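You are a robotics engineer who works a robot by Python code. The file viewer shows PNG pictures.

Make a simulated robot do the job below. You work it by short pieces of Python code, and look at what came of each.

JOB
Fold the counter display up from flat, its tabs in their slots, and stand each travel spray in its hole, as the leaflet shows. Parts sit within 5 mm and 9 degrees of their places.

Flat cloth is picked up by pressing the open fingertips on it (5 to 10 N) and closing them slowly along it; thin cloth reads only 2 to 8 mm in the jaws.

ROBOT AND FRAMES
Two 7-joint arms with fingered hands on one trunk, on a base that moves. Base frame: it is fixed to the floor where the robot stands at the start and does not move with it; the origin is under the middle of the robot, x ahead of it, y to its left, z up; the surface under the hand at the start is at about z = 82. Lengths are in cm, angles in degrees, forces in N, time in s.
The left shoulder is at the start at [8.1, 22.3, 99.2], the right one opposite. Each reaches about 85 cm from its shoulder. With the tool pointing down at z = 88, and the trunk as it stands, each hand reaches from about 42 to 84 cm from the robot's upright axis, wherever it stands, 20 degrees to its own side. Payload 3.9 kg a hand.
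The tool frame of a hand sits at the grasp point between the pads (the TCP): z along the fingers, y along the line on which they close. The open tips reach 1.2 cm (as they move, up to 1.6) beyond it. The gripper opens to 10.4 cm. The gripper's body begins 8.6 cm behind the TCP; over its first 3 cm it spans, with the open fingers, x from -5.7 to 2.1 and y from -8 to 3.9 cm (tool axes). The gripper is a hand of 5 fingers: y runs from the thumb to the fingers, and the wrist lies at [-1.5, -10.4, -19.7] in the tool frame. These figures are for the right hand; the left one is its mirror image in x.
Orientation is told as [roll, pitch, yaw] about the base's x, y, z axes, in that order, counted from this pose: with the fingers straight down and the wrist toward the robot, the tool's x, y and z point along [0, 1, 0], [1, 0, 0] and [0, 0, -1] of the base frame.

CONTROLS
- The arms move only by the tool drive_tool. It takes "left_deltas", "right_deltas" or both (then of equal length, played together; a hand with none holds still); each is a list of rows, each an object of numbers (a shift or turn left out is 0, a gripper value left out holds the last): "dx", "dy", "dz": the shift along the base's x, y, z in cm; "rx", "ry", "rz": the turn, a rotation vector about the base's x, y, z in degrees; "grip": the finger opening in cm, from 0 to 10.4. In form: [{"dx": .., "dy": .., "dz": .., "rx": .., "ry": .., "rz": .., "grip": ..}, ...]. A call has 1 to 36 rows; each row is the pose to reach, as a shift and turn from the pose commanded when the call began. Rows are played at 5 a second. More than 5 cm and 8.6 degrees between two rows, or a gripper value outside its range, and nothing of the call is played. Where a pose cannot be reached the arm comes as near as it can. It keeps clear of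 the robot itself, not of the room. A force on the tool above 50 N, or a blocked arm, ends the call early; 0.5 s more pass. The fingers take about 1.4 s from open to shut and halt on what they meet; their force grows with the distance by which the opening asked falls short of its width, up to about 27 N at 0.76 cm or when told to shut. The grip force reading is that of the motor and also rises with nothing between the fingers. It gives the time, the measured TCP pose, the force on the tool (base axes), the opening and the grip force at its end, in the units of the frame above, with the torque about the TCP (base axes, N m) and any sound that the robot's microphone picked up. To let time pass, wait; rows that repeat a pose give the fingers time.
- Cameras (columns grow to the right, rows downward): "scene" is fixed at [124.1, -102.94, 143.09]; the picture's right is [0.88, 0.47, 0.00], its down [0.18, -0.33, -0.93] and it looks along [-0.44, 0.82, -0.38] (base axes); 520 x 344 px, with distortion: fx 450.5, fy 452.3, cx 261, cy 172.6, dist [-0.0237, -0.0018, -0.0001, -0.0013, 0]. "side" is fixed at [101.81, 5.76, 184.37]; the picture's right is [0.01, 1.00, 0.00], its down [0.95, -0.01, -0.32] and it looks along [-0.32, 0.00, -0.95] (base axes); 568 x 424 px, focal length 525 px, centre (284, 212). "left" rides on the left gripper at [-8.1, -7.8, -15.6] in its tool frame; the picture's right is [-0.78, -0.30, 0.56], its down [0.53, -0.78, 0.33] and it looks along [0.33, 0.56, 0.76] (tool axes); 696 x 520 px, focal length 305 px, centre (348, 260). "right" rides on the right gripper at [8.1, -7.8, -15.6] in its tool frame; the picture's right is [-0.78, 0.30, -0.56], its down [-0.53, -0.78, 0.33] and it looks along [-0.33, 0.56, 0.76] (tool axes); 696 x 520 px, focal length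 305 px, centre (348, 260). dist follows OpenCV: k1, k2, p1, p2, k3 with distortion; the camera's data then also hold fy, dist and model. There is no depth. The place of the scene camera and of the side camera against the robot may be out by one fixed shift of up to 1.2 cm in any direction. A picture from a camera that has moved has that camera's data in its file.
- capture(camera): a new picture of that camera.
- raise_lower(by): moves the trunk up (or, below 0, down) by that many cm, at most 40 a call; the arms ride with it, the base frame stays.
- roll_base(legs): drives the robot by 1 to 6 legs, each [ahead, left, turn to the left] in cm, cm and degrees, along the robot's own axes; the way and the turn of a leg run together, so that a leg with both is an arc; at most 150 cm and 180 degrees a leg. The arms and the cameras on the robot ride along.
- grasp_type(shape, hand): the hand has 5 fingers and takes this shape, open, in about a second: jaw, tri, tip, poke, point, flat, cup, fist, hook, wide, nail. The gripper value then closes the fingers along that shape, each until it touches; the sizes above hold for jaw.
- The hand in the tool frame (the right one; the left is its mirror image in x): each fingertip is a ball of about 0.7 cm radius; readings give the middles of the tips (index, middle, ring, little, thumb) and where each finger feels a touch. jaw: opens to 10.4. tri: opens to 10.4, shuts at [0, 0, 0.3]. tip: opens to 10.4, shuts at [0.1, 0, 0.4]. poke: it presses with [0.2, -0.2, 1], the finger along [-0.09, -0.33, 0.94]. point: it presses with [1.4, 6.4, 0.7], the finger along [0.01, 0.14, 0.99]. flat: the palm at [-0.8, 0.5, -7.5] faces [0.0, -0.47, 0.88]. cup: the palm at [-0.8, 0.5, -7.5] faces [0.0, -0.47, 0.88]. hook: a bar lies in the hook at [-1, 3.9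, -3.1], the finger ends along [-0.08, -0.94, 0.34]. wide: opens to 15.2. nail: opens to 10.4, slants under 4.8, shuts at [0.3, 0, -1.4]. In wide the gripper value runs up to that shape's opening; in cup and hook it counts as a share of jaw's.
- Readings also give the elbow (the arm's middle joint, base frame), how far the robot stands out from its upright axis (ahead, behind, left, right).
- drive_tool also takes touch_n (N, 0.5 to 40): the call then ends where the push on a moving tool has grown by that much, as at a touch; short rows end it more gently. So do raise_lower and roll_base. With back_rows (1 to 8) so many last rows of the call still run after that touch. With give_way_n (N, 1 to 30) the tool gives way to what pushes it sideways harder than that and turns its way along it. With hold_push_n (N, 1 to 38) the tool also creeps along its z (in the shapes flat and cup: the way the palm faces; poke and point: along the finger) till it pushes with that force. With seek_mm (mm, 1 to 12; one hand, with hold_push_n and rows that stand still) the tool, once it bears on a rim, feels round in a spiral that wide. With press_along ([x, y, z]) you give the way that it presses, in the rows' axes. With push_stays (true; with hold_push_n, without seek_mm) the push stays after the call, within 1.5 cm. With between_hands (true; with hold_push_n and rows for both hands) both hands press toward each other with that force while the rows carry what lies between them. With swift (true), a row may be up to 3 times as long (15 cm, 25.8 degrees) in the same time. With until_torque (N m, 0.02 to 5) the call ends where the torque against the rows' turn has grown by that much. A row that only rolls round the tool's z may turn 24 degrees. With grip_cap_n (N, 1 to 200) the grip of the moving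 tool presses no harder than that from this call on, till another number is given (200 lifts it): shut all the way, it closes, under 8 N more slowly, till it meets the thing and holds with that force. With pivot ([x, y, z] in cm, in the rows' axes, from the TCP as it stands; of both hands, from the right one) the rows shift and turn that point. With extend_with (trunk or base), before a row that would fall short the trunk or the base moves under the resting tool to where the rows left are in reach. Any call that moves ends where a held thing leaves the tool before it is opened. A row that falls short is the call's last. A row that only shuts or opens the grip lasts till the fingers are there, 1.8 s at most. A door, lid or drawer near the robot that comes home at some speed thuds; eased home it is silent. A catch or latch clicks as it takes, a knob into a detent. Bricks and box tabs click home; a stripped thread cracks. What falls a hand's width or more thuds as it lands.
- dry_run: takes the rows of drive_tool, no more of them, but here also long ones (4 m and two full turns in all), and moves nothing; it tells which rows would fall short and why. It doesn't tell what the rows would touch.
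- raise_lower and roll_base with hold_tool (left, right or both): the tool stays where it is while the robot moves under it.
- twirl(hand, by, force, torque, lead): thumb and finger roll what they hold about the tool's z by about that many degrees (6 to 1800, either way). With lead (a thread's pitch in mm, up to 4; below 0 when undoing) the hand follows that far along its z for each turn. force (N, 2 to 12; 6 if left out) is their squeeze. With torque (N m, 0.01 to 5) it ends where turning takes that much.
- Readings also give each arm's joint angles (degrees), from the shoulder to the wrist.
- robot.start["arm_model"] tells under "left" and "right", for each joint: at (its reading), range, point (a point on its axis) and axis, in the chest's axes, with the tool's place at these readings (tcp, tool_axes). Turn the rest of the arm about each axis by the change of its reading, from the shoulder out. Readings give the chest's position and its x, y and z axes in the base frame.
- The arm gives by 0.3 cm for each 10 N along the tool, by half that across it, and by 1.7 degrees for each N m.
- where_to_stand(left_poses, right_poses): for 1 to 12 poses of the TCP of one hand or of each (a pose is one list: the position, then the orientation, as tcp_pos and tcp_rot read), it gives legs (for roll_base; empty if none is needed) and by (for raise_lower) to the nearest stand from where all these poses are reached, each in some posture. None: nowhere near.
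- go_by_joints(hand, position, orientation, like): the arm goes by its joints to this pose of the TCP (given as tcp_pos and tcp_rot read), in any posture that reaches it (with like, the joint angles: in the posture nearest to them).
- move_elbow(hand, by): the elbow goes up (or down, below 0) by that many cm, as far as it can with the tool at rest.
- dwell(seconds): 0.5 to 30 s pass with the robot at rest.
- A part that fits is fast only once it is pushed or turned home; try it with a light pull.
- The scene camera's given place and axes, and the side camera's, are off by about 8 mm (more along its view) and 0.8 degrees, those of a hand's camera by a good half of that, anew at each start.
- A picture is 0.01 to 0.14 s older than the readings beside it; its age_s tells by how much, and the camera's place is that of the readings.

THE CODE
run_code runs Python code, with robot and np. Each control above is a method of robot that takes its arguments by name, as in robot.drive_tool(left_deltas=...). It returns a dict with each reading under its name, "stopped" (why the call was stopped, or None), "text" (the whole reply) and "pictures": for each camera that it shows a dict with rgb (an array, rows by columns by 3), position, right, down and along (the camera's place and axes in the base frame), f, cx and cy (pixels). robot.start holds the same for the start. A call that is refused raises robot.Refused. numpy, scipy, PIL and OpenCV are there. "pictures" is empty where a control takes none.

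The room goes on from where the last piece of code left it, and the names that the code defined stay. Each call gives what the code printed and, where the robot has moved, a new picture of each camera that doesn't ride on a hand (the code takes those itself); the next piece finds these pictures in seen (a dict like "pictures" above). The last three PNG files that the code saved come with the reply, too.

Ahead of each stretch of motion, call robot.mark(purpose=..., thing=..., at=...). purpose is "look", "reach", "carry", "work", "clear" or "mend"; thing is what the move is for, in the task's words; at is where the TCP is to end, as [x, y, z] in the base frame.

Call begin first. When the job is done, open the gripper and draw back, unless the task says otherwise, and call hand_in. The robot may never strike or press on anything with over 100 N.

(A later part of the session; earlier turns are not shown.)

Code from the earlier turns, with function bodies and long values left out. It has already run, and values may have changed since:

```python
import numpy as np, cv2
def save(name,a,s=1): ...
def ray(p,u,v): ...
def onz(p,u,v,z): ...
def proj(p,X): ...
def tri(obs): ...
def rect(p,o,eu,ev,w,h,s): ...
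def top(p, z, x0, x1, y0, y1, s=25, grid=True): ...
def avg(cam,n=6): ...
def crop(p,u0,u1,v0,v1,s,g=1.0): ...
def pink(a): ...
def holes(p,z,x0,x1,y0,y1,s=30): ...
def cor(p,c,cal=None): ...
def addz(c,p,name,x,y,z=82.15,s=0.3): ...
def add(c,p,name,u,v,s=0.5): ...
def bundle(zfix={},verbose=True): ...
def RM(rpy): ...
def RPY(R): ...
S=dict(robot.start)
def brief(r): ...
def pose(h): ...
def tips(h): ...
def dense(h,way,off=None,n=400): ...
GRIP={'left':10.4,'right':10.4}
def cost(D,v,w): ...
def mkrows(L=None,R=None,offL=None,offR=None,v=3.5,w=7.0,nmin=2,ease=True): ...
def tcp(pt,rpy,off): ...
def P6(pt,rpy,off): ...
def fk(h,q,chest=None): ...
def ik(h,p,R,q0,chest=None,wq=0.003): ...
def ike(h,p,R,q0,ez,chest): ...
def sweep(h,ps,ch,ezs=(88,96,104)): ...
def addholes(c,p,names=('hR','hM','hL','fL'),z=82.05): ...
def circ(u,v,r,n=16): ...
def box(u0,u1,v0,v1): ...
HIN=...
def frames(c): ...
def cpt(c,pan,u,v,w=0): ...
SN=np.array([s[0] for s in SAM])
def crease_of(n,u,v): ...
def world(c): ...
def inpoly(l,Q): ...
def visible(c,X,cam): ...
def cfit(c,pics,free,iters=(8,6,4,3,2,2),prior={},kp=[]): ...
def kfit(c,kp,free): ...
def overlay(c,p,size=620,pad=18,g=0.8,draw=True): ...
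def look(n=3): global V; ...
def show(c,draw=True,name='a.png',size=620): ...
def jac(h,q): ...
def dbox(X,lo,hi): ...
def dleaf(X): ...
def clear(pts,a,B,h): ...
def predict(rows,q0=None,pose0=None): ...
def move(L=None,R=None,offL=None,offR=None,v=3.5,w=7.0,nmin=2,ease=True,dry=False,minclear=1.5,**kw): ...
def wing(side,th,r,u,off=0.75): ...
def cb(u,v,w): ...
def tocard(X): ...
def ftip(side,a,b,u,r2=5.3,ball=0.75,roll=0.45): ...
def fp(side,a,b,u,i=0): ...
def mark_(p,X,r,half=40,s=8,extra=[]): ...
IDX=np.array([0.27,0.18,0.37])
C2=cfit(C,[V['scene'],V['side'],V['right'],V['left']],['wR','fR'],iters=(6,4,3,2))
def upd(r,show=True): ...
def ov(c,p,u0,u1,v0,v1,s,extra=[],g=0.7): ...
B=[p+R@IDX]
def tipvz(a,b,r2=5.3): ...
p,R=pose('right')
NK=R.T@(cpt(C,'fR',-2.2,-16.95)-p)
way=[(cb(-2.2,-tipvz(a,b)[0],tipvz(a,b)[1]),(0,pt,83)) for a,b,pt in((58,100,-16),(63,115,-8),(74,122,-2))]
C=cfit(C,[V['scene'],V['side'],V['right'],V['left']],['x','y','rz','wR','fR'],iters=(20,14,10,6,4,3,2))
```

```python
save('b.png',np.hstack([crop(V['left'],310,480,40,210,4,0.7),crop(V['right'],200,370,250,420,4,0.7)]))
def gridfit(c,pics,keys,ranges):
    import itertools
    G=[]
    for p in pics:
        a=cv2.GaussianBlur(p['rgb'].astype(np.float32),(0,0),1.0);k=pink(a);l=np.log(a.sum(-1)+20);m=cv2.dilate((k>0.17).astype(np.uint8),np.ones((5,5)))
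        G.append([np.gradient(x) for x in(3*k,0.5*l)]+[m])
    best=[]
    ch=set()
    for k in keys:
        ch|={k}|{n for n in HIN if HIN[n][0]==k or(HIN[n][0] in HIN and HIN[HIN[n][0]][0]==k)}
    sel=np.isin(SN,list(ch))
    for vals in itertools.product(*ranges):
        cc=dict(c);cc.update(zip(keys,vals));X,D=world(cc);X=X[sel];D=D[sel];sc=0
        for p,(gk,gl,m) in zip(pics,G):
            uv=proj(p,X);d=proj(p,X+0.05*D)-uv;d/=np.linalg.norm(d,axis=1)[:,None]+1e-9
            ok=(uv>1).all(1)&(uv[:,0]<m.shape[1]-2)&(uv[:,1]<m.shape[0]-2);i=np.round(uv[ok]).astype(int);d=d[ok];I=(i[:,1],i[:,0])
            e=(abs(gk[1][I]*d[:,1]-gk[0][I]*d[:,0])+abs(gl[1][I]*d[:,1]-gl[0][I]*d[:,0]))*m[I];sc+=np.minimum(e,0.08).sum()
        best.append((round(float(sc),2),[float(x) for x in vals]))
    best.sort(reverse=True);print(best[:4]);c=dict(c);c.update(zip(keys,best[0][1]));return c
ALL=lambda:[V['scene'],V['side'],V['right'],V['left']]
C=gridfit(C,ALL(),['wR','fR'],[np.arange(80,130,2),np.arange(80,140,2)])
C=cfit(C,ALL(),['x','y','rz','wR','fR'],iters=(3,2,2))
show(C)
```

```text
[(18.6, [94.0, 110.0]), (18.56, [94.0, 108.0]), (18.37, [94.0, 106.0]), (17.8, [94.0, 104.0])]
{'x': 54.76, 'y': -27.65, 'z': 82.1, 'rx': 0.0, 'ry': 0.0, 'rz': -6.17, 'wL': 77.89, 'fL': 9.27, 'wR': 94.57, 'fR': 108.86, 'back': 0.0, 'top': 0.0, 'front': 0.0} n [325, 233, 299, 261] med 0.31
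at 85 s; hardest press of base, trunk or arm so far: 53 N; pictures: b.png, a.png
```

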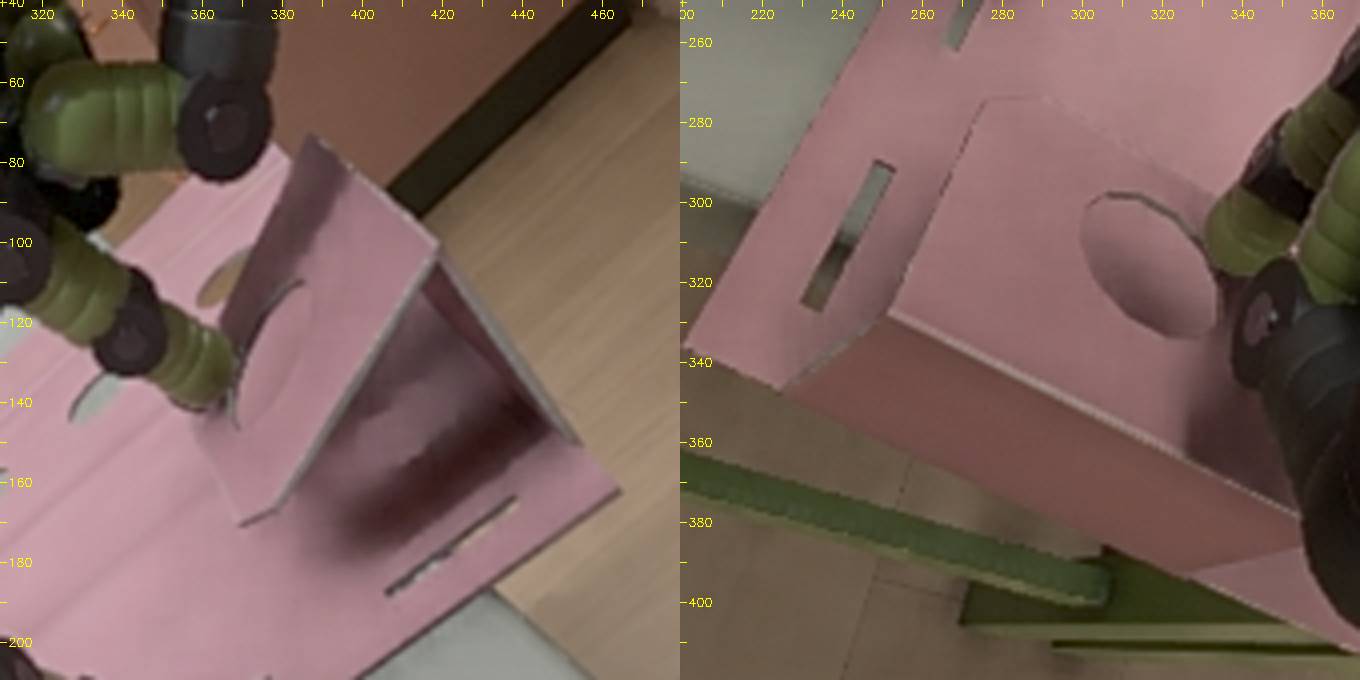

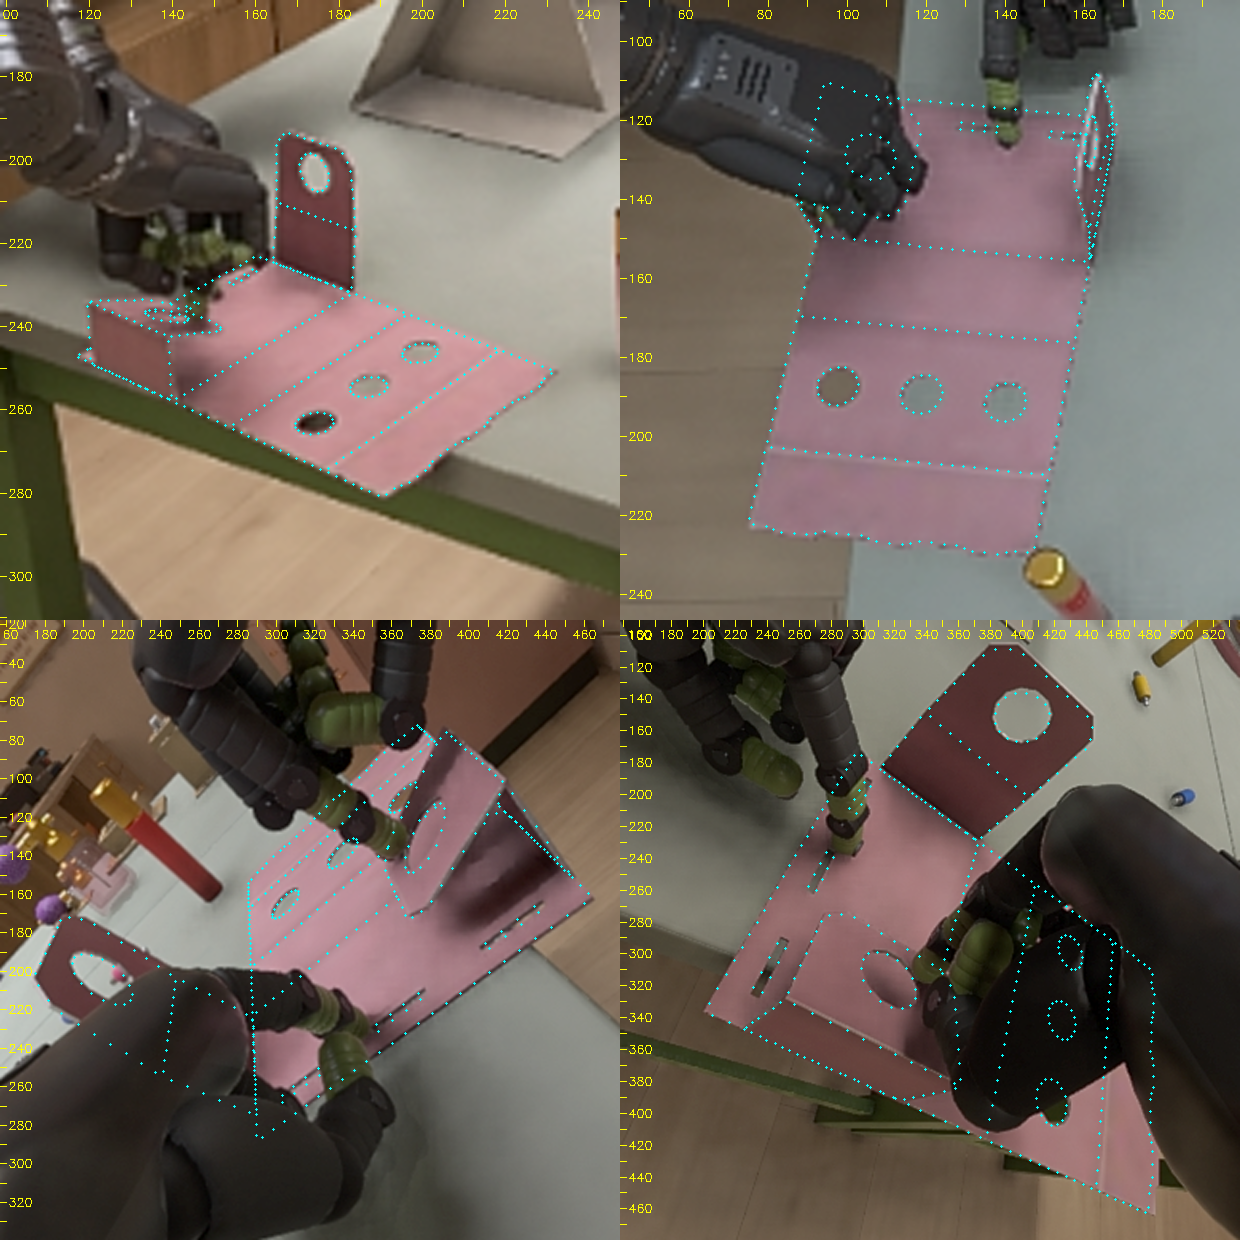

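```python
way=[(cb(-2.2,-3.0,6.0),(0,-6,83)),(cb(-2.3,-2.0,10.5),(0,-12,83))]
robot.mark(purpose='clear',thing='right side flap of the display',at=list(tcp(*way[-1],IDX)))
move(R=way,offR=IDX,v=1.8)
look(3)
C=gridfit(C,ALL(),['wR','fR'],[np.arange(60,105,2),np.arange(60,110,2)])
C=cfit(C,ALL(),['x','y','rz','wR','fR','wL','fL'],iters=(3,2,2))
show(C)
```

```text
pred right q [ 93.  31. -51.  82. 103. -81. -34.] elb [ 31. -60.  95.] wr [ 52. -44. 110.] clear table 9.8 leaflet 30.8 margin 34.0
t 87.1 stopped: None
  left [42.42, -22.98, 81.05] [0.3, -13.9, -6.9] F [0.7, 0.2, 8.8] w 9.6 gf 0.0 elb [32.3, 6.12, 113.05]
  right [52.62, -29.68, 92.87] [0.4, -12.0, 83.0] F [-0.1, 0.8, 0.0] w 0.0 gf 0.1 elb [31.48, -60.15, 95.34]
  > left_still pressing with: 8
  > left_touch: [[-1.36, 6.13, 0.49], -, -, -, -]
  > right joints allow a turn about the tool's z of: [220.0, -70.0]
  > hardest press of base, trunk or arm so far: 53 N
  > stops so far: 1
  q right [93.5, 31.5, -51.1, 81.0, 104.2, -81.2, -34.8]
[(20.37, [86.0, 76.0]), (20.31, [86.0, 74.0]), (20.1, [84.0, 78.0]), (19.91, [84.0, 80.0])]
{'x': 54.86, 'y': -27.72, 'z': 82.1, 'rx': 0.0, 'ry': 0.0, 'rz': -6.21, 'wL': 80.13, 'fL': 5.18, 'wR': 86.5, 'fR': 75.72, 'back': 0.0, 'top': 0.0, 'front': 0.0} n [317, 266, 302, 257] med 0.42
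at 87 s; hardest press of base, trunk or arm so far: 53 N; pictures: scene, side, a.png
```

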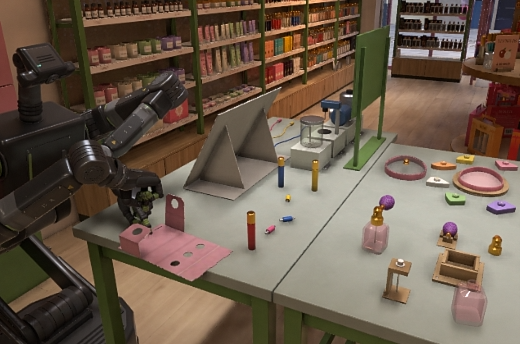

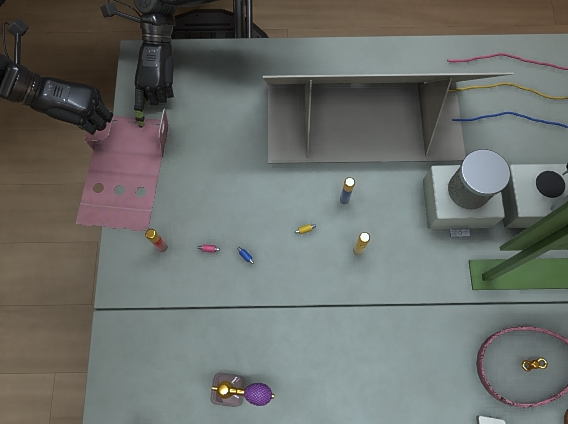

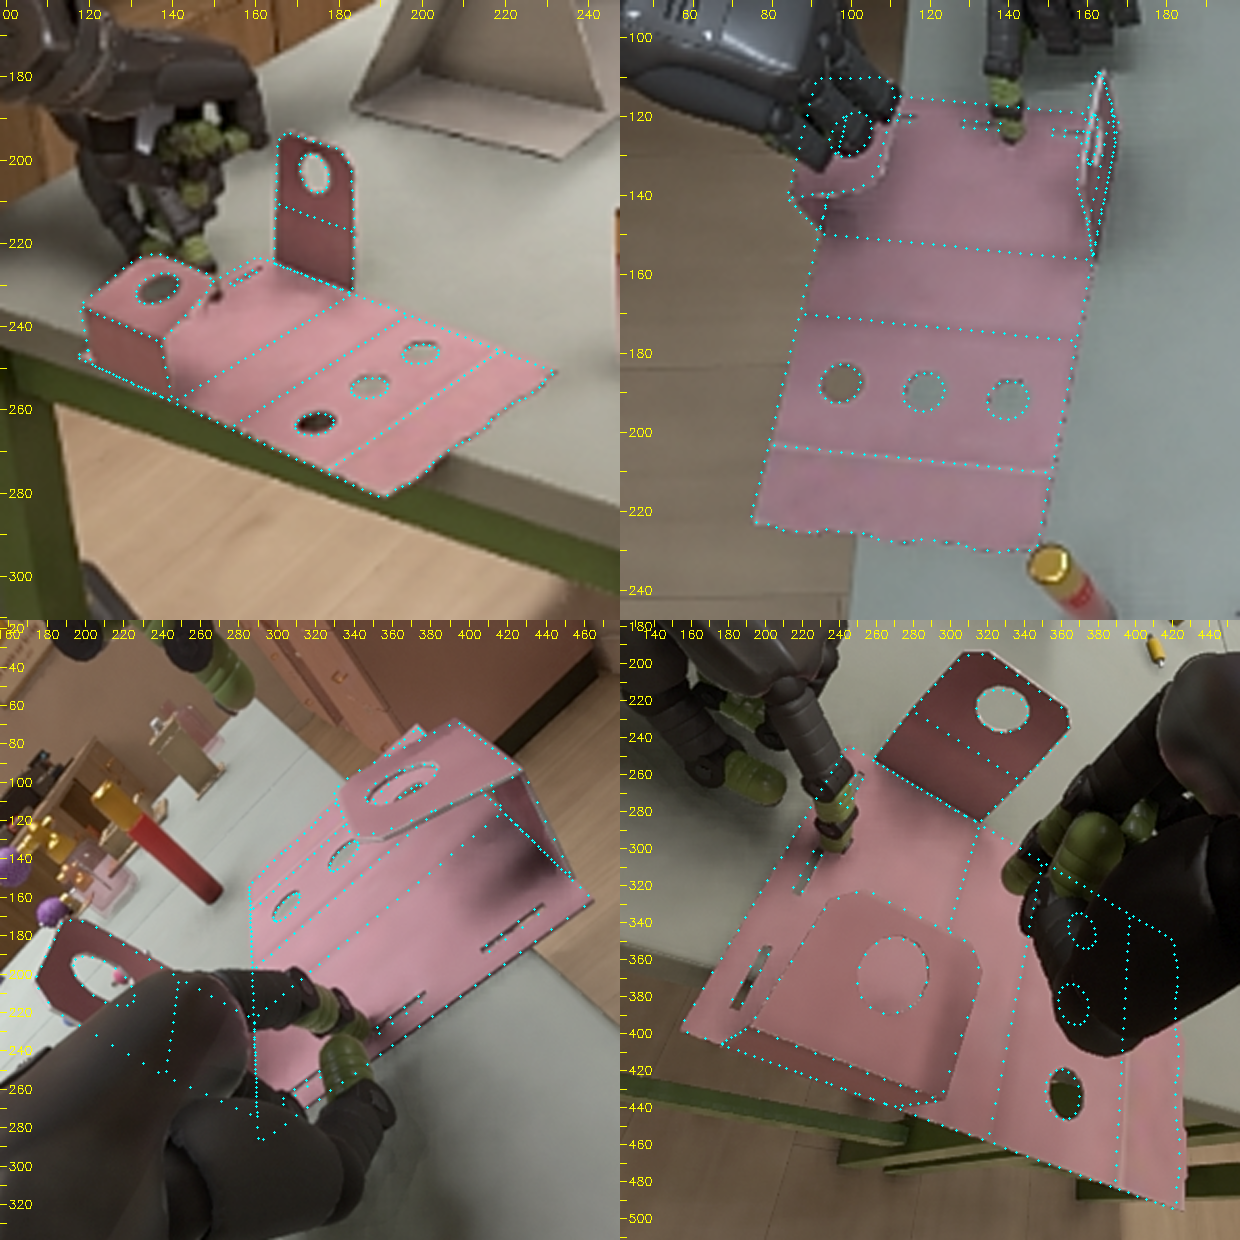

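```python
OT=(0,-5,84)
TR=np.array([-0.03,-5.91,0.26])
tl=tocard(cpt(C,'fL',-2.6,16.95));print(tl)
robot.mark(purpose='reach',thing='left side flap of the display',at=list(tcp(cb(-2.6,tl[1]+0.3,10.8),OT,TR)))
upd(robot.grasp_type(shape='jaw',hand='right'),False);GRIP['right']=10.4
move(R=[(cb(-2.5,0,11.8),(0,-8,84)),(cb(-2.6,tl[1]+0.3,10.9),OT)],offR=TR,v=3)
look(3)
C=cfit(C,ALL(),['x','y','rz','wL','fL'],iters=(3,2,2))
print(S['right_fingertips'],tocard(tips('right')[4]),tocard(cpt(C,'fL',-2.6,16.95)))
X=tips('right')[4];E=[cpt(C,'fL',u,16.95) for u in(-5.9,-4.5,-2.6,-1.2)]
save('a.png',np.hstack([mark_(V['left'],X,0.7,extra=E),mark_(V['right'],X,0.7,extra=E)]))
save('b.png',np.hstack([overlay(C,V['side'],640),overlay(C,V['right'],640)]))
```

```text
[-2.6   8.64  9.37]
  pred right q [104.   5. -61.  62.  95. -78. -28.] elb [ 36. -46. 100.] wr [ 54. -25. 113.] clear table 16.5 leaflet 13.1 margin 28.0
t 90.4 stopped: None
  left [42.37, -23.08, 81.19] [0.3, -13.9, -7.0] F [0.1, -0.6, 7.5] w 0.0 gf 0.0 elb [32.37, 6.11, 112.89]
  right [53.68, -12.68, 93.89] [-0.2, -5.2, 84.1] F [0.2, 0.3, 0.3] w 10.09 gf 0.1 elb [35.72, -45.97, 99.83]
  > left_still pressing with: 8
  > left_touch: [[-1.39, 6.16, 0.39], -, -, -, -]
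  > right joints allow a turn about the tool's z of: [140.0, -40.0]
  > hardest press of base, trunk or arm so far: 53 N
  > stops so far: 1
  q right [103.1, 5.4, -59.7, 62.7, 94.3, -78.8, -28.1]
{'x': 54.91, 'y': -27.68, 'z': 82.1, 'rx': 0.0, 'ry': 0.0, 'rz': -5.62, 'wL': 80.32, 'fL': 4.75, 'wR': 86.5, 'fR': 75.72, 'back': 0.0, 'top': 0.0, 'front': 0.0} n [315, 284, 110, 202] med 0.3
[[0.68, 5.98, 0.33], [-1.09, 5.86, 0.39], [-2.71, 5.91, 0.04], [-4.2, 5.39, -1.72], [-0.02, -5.99, 0.19]] [-2.7   8.86 11.06] [-2.6   8.65  9.37]
at 90 s; hardest press of base, trunk or arm so far: 53 N; pictures: scene, side, a.png, b.png
```

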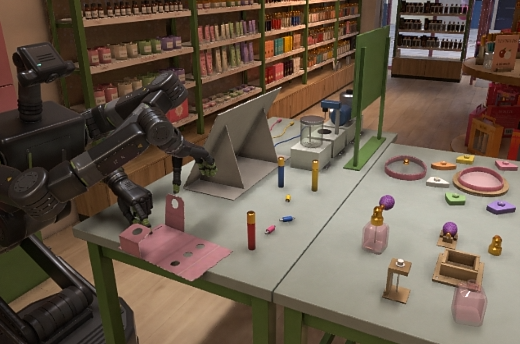

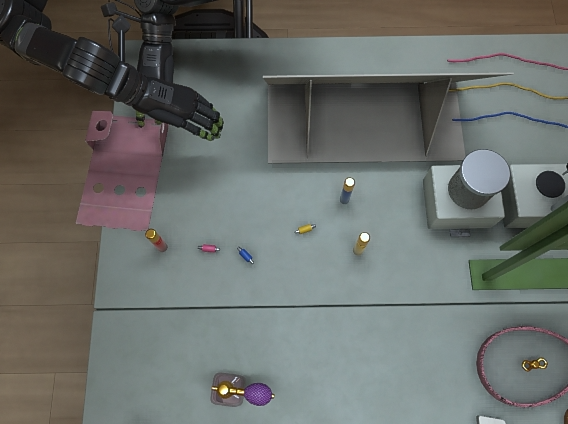

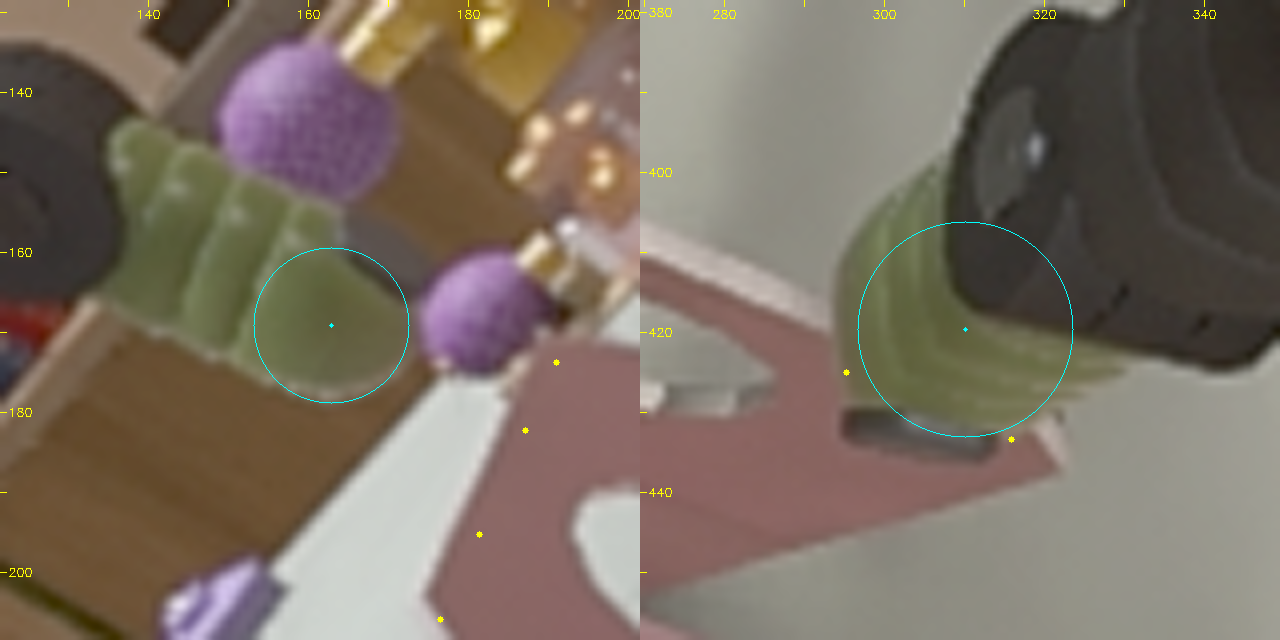

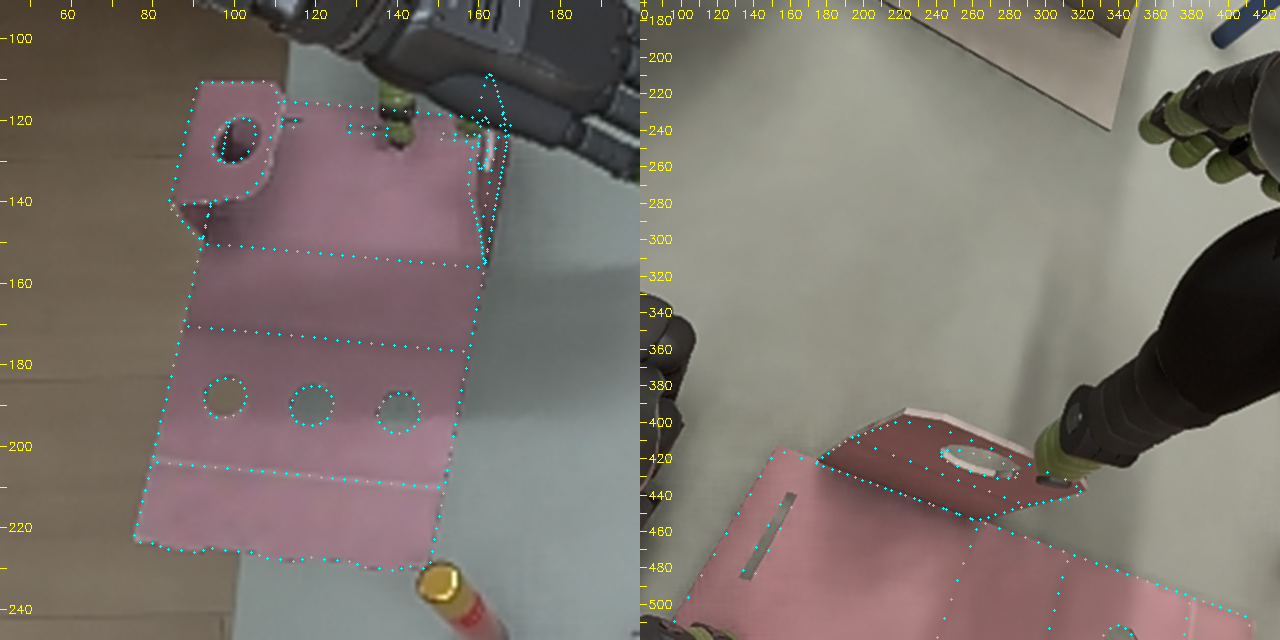

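```python
def line2(pa,a1,a2,pb,b1,b2,u):
    # point at card coordinate u on the 3D line seen as a1-a2 and b1-b2
    R_,t_=frames(C)['base'];A=[];b=[]
    for p_,x,y in((pa,a1,a2),(pb,b1,b2)):
        n=np.cross(ray(p_,*x),ray(p_,*y));n/=np.linalg.norm(n);A.append(n);b.append(n@p_['position'])
    A.append(R_[:,0]);b.append(R_[:,0]@t_+u);return tocard(np.linalg.solve(A,b))
print('edge inner top',line2(V['left'],(185.3,178),(174.6,202.5),V['right'],(270,411),(292,421.5),-2.7))
X,e=tri([(V['left'],173.5,166),(V['right'],304.5,433)]);print('nail',tocard(X),e);p,R=pose('right');print(R.T@(X-p))
X,e=tri([(V['left'],162.3,167),(V['right'],307.5,418)]);print('ball',tocard(X),e,R.T@(X-p))
save('a.png',np.hstack([crop(V['left'],140,210,145,215,9,0.6),crop(V['right'],255,325,385,455,9,0.6)]))
```

```text
edge inner top [-2.7   8.7   9.59]
nail [-2.59  8.24 10.7 ] [array([-0.2,  0.3]), array([0.1, 0.6])]
[-0.13 -6.64  0.49]
ball [-2.87  8.77 11.17] [array([-0.8,  1.3]), array([0.4, 2.4])] [ 0.15 -6.07  0.07]
at 90 s; hardest press of base, trunk or arm so far: 53 N; pictures: a.png
```

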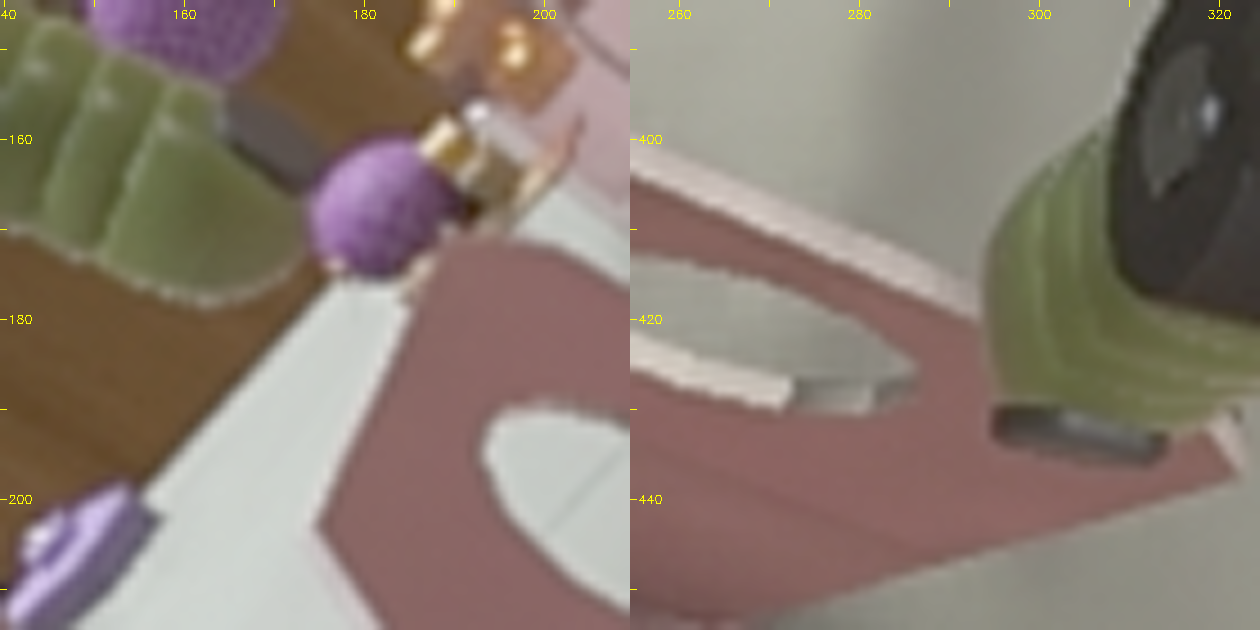

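```python
G=np.array([0,-0.05,0.65]);OG=(0,-2,84)
robot.mark(purpose='reach',thing='left side flap of the display',at=list(tcp(cb(-2.9,8.85,10.7),OG,G)))
move(R=[(cb(-2.9,8.85,11.0),OG,0.0)],offR=G,v=0.9,ease=False)
look(3)
p,R=pose('right');print(S['right_fingertips'],tocard(tips('right')),tocard(p+R@G))
X=p+R@G;E=[cpt(C,'fL',u,16.95) for u in(-5.9,-4.5,-2.9,-1.2)]
save('a.png',np.hstack([mark_(V['left'],X,0.1,extra=E),mark_(V['right'],X,0.1,extra=E)]))
```

```text
pred right q [102.  13. -59.  70.  96. -83. -27.] elb [ 35. -50.  99.] wr [ 53. -30. 113.] clear table 16.4 leaflet 13.5 margin 32.0
t 92.2 stopped: None
  left [42.39, -23.11, 81.17] [0.1, -13.8, -7.2] F [0.3, -1.4, 6.0] w 9.62 gf 0.1 elb [32.35, 6.34, 113.06]
  right [52.82, -18.61, 93.62] [0.3, -1.9, 84.1] F [0.3, -0.8, 0.6] w 1.78 gf 0.0 elb [35.31, -50.42, 99.81]
  > left_still pressing with: 8
  > left_touch: [[-1.4, 6.1, 0.39], -, -, -, -]
  > right joints allow a turn about the tool's z of: [160.0, -50.0]
  > hardest press of base, trunk or arm so far: 53 N
  > stops so far: 1
  q right [103.6, 13.3, -60.2, 69.7, 97.0, -83.0, -27.2]
[[0.62, 1.34, 0.41], [-1.08, 1.28, 0.42], [-2.73, 1.33, 0.04], [-4.28, 1.82, -1.25], [0.05, -1.84, 0.32]] [[-3.58 10.18 11.16]
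 [-1.88 10.11 11.14]
 [-0.23 10.14 11.51]
 [ 1.33 10.58 12.81]
 [-3.03  7.   11.14]] [-2.97  8.8  10.87]
at 93 s; hardest press of base, trunk or arm so far: 53 N; pictures: scene, side, a.png
```

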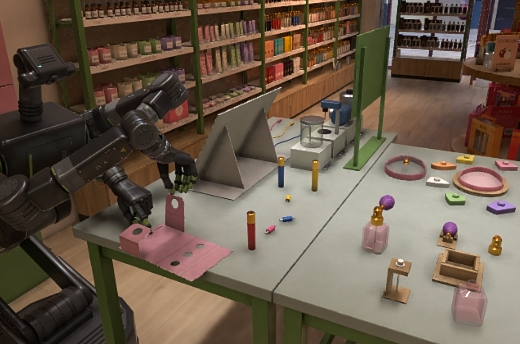

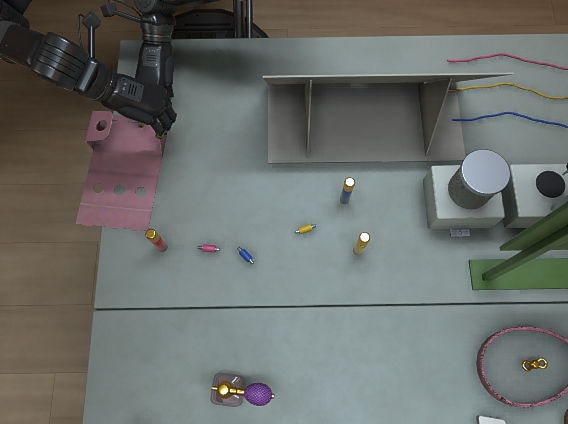

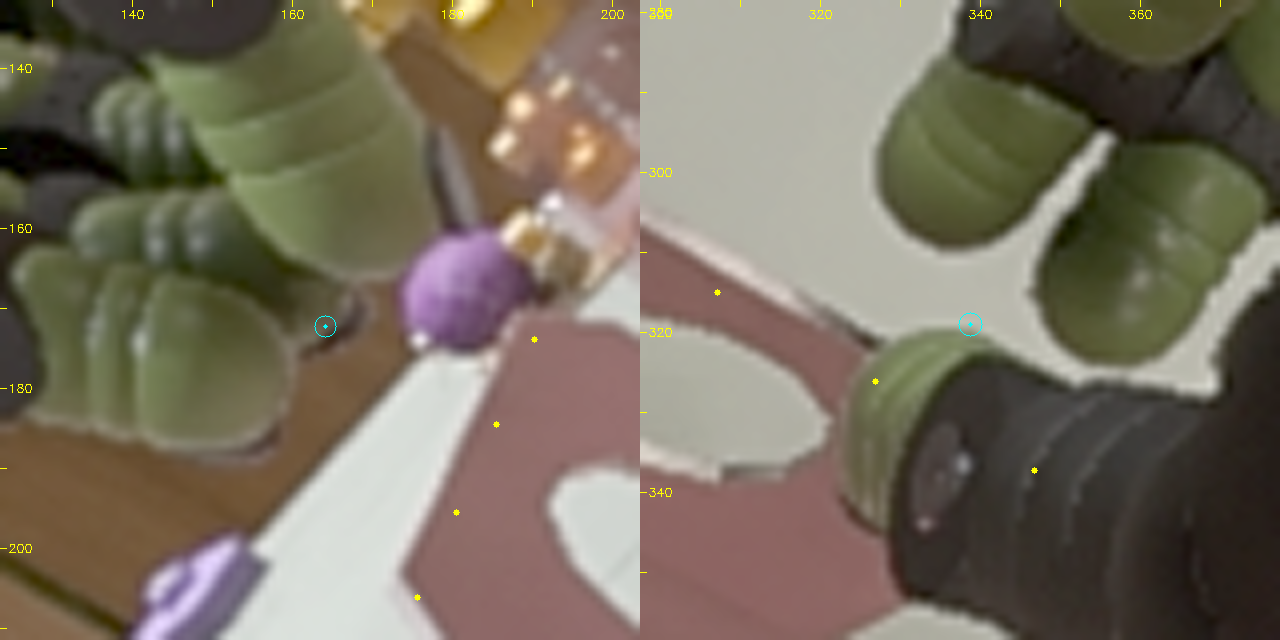

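```python
way=[(cb(-2.9,8.8,9.45),OG),(cb(-2.9,7.6,9.3),(0,-4,84)),(cb(-2.9,6.1,9.05),(0,-7,84)),(cb(-2.9,4.4,8.2),(0,-13,84)),(cb(-2.9,3.6,6.7),(0,-18,84)),(cb(-2.9,3.4,5.2),(0,-20,84))]
robot.mark(purpose='work',thing='left side flap of the display',at=list(tcp(*way[-1],G)))
move(R=way,offR=G,v=0.65,w=3,ease=True)
look(2)
C=gridfit(C,ALL(),['wL','fL'],[np.arange(60,130,3),np.arange(10,110,3)])
C=cfit(C,ALL(),['x','y','rz','wL','fL'],iters=(3,2,2))
show(C)
```

```text
pred right q [ 85.  29. -51.  85. 102. -69. -37.] elb [ 31. -59.  90.] wr [ 52. -41. 103.] clear table 10.7 leaflet 18.0 margin 46.0
t 96.6 stopped: None
  left [42.38, -23.12, 81.18] [0.2, -13.9, -7.2] F [0.2, 0.9, 7.2] w 9.62 gf 0.1 elb [32.22, 6.25, 112.94]
  right [52.42, -24.15, 87.83] [-0.3, -20.1, 83.7] F [-0.7, 0.7, 0.1] w 0.01 gf 27.1 elb [31.34, -59.01, 90.53]
  > left_still pressing with: 8
  > left_touch: [[-1.42, 6.1, 0.37], -, -, -, -]
  > right joints allow a turn about the tool's z of: [210.0, -120.0]
  > hardest press of base, trunk or arm so far: 53 N
  > stops so far: 1
  q right [84.2, 28.8, -51.0, 84.7, 101.8, -69.2, -37.3]
[(20.94, [129.0, 10.0]), (20.72, [126.0, 10.0]), (20.15, [126.0, 13.0]), (20.09, [129.0, 13.0])]
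{'x': 54.82, 'y': -27.64, 'z': 82.1, 'rx': 0.0, 'ry': 0.0, 'rz': -6.09, 'wL': 131.35, 'fL': 5.16, 'wR': 86.5, 'fR': 75.72, 'back': 0.0, 'top': 0.0, 'front': 0.0} n [301, 209, 180, 235] med 0.36
at 97 s; hardest press of base, trunk or arm so far: 53 N; pictures: scene, side, a.png
```

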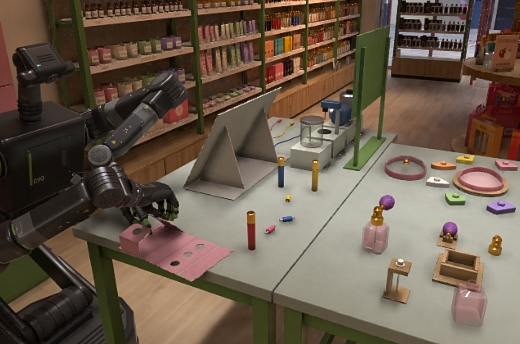

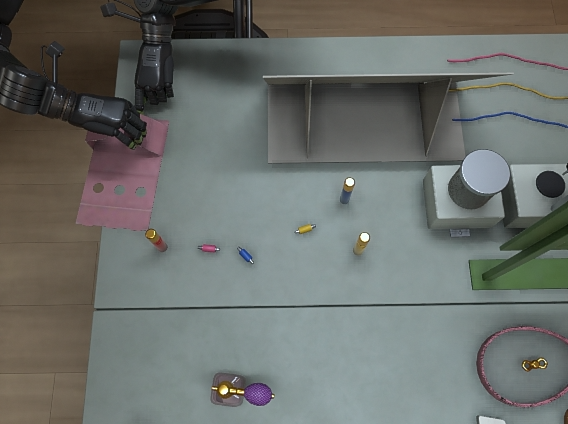

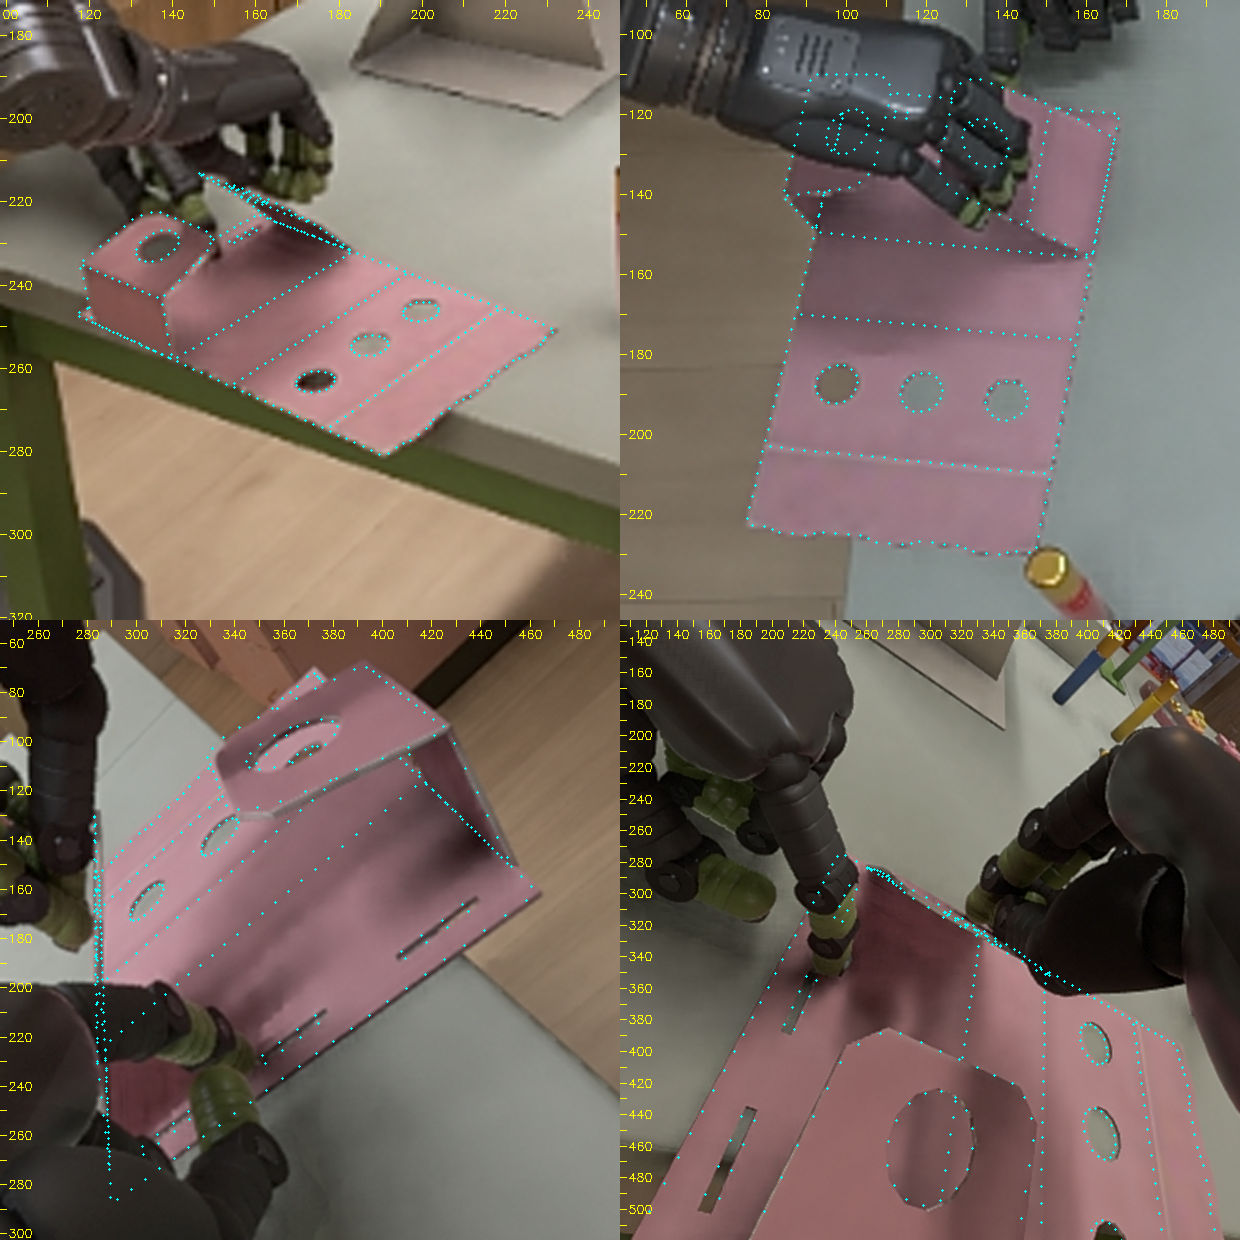

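```python
robot.mark(purpose='mend',thing='left side flap of the display',at=list(tcp(cb(-2.6,7.2,11.0),OT,TR)))
move(R=[(cb(-2.9,4.8,7.6),(0,-15,84)),(cb(-2.9,7.0,9.5),(0,-8,84)),(cb(-2.9,8.6,11.3),(0,-5,84))],offR=G,v=1.8)
move(R=[(cb(-2.6,7.2,11.1),OT,10.4)],offR=TR,v=0.55,ease=False)
look(3)
C=gridfit(C,ALL(),['wL','fL'],[np.arange(76,112,1.5),np.arange(-4,14,2)])
C=cfit(C,ALL(),['x','y','rz','wL','fL'],iters=(3,2,2))
print(S['right_fingertips'],tocard(tips('right')[4]),tocard(cpt(C,'fL',-2.6,16.95)))
save('a.png',np.hstack([crop(V['left'],150,240,120,210,7,0.6),crop(V['right'],245,335,370,460,7,0.6)]))
save('b.png',np.hstack([overlay(C,V['scene'],640),overlay(C,V['left'],640)]))
```

```text
pred right q [102.  15. -59.  71.  97. -81. -28.] elb [ 35. -51.  99.] wr [ 53. -31. 113.] clear table 11.0 leaflet 18.8 margin 34.0
t 98.4 stopped: None
  left [42.38, -23.09, 81.15] [0.2, -13.7, -7.2] F [0.1, 0.6, 7.8] w 9.62 gf 0.1 elb [32.22, 6.25, 112.94]
  right [53.05, -18.74, 94.24] [0.3, -4.9, 84.1] F [-0.2, -0.3, -1.7] w 0.01 gf 26.9 elb [35.06, -50.96, 99.03]
  > left_still pressing with: 8
  > left_touch: [[-1.45, 6.19, 0.46], -, -, -, -]
  > right joints allow a turn about the tool's z of: [170.0, -50.0]
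  > hardest press of base, trunk or arm so far: 53 N
  > stops so far: 1
  q right [101.7, 14.4, -57.8, 70.8, 97.0, -82.0, -27.9]
  pred right q [103.   8. -59.  65.  95. -80. -28.] elb [ 36. -47. 100.] wr [ 54. -27. 113.] clear table 16.8 leaflet 14.6 margin 31.0
t 100.6 stopped: None
  left [42.37, -23.1, 81.17] [0.2, -13.8, -7.2] F [0.6, -0.3, 7.7] w 9.62 gf 0.1 elb [32.22, 6.25, 112.94]
  right [53.51, -14.34, 93.87] [0.1, -5.2, 84.2] F [0.2, 0.8, 0.4] w 7.48 gf 0.0 elb [35.61, -47.11, 99.86]
  > left_still pressing with: 8
  > left_touch: [[-1.42, 6.16, 0.38], -, -, -, -]
  > right joints allow a turn about the tool's z of: [150.0, -40.0]
  > hardest press of base, trunk or arm so far: 53 N
  > stops so far: 1
  q right [103.3, 8.1, -60.1, 65.1, 95.9, -79.0, -27.9]
[(21.1, [91.0, 2.0]), (20.94, [89.5, 6.0]), (20.82, [92.5, 0.0]), (20.82, [91.0, 4.0])]
{'x': 54.84, 'y': -27.67, 'z': 82.1, 'rx': 0.0, 'ry': 0.0, 'rz': -6.0, 'wL': 91.74, 'fL': 1.02, 'wR': 86.5, 'fR': 75.72, 'back': 0.0, 'top': 0.0, 'front': 0.0} n [314, 279, 131, 257] med 0.26
[[0.6, 4.31, 0.35], [-1.17, 4.43, 0.32], [-2.7, 4.3, 0.12], [-4.28, 4.2, -1.19], [0.0, -4.57, 0.28]] [-2.71  8.59 11.08] [-2.6   7.12  9.44]
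at 101 s; hardest press of base, trunk or arm so far: 53 N; pictures: scene, side, a.png, b.png
```

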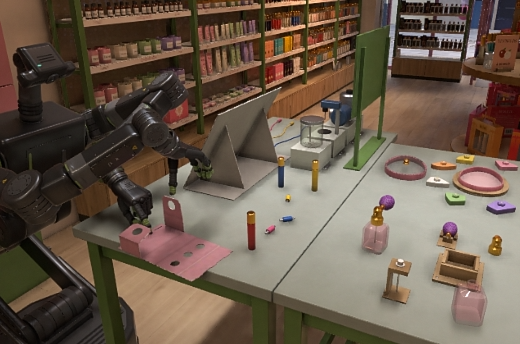

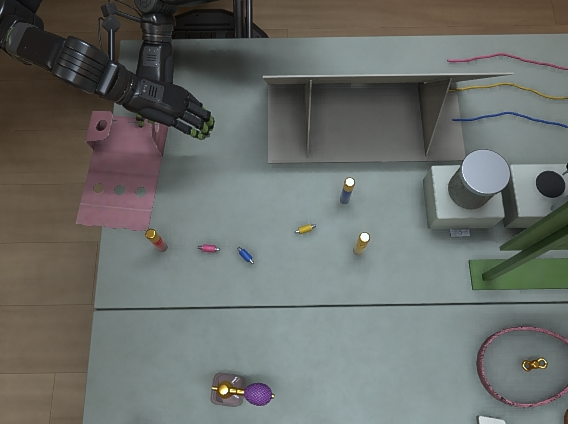

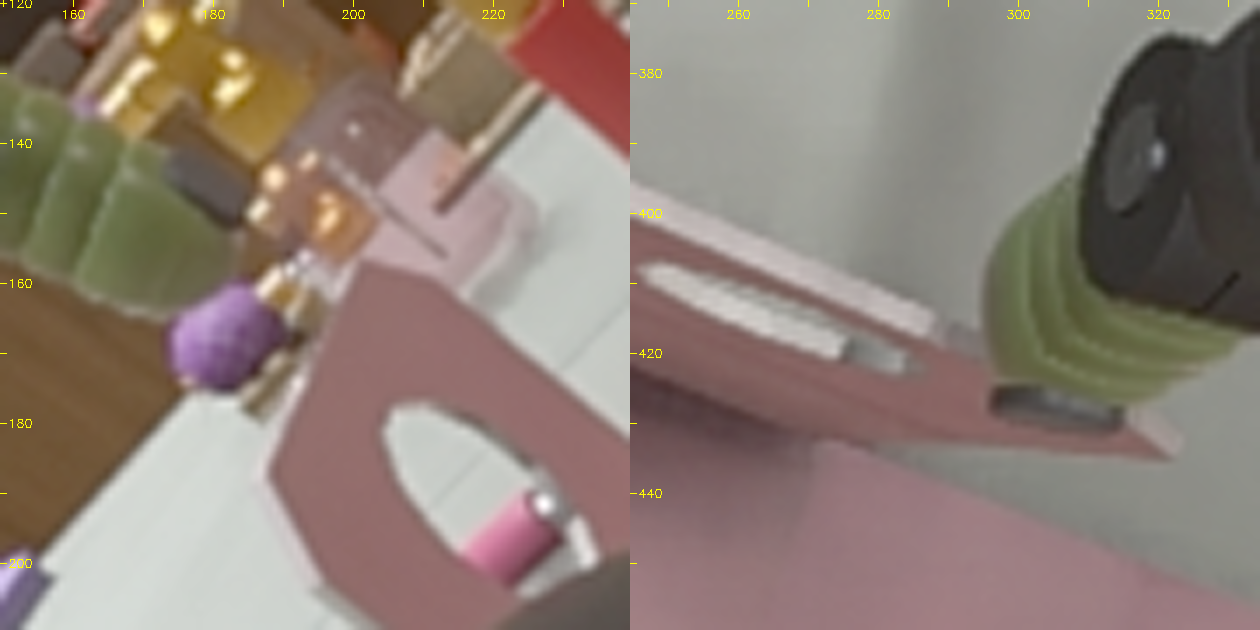

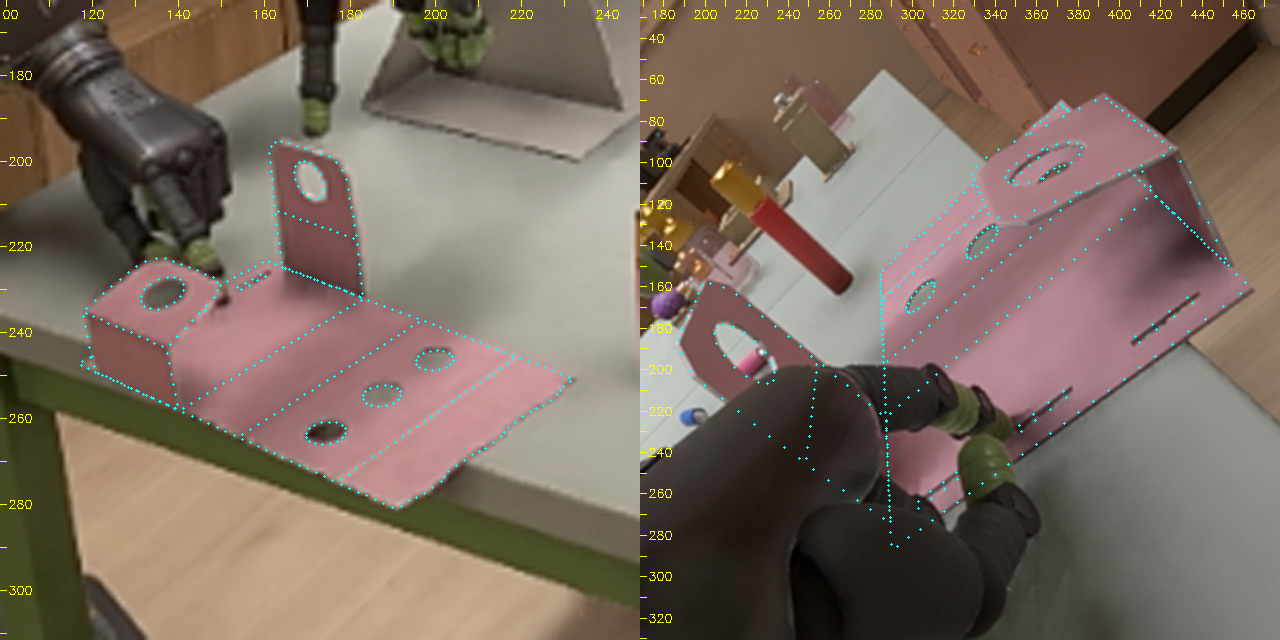

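```python
look(3)
save('a.png',np.hstack([crop(V['left'],150,240,120,210,7,0.6),crop(V['right'],245,335,370,460,7,0.6)]))
print('edge inner top',line2(V['left'],(200.5,157.5),(187.8,186.5),V['right'],(260,406),(287,417.7),-2.7))
p,R=pose('right')
X,e=tri([(V['left'],184.5,149.5),(V['right'],305.5,429)]);print('nail',tocard(X),e,R.T@(X-p))
print(tocard(p),proj(V['right'],p+R@TR),proj(V['left'],p+R@TR))
```

```text
edge inner top [-2.7   7.17  9.36]
nail [-2.49  6.76 10.6 ] [array([-0.4,  0.6]), array([0.1, 1.1])] [-0.21 -6.43  0.59]
[-2.72 13.11 11.77] [309.34 418.61] [174.27 151.91]
at 101 s; hardest press of base, trunk or arm so far: 53 N; pictures: a.png
```

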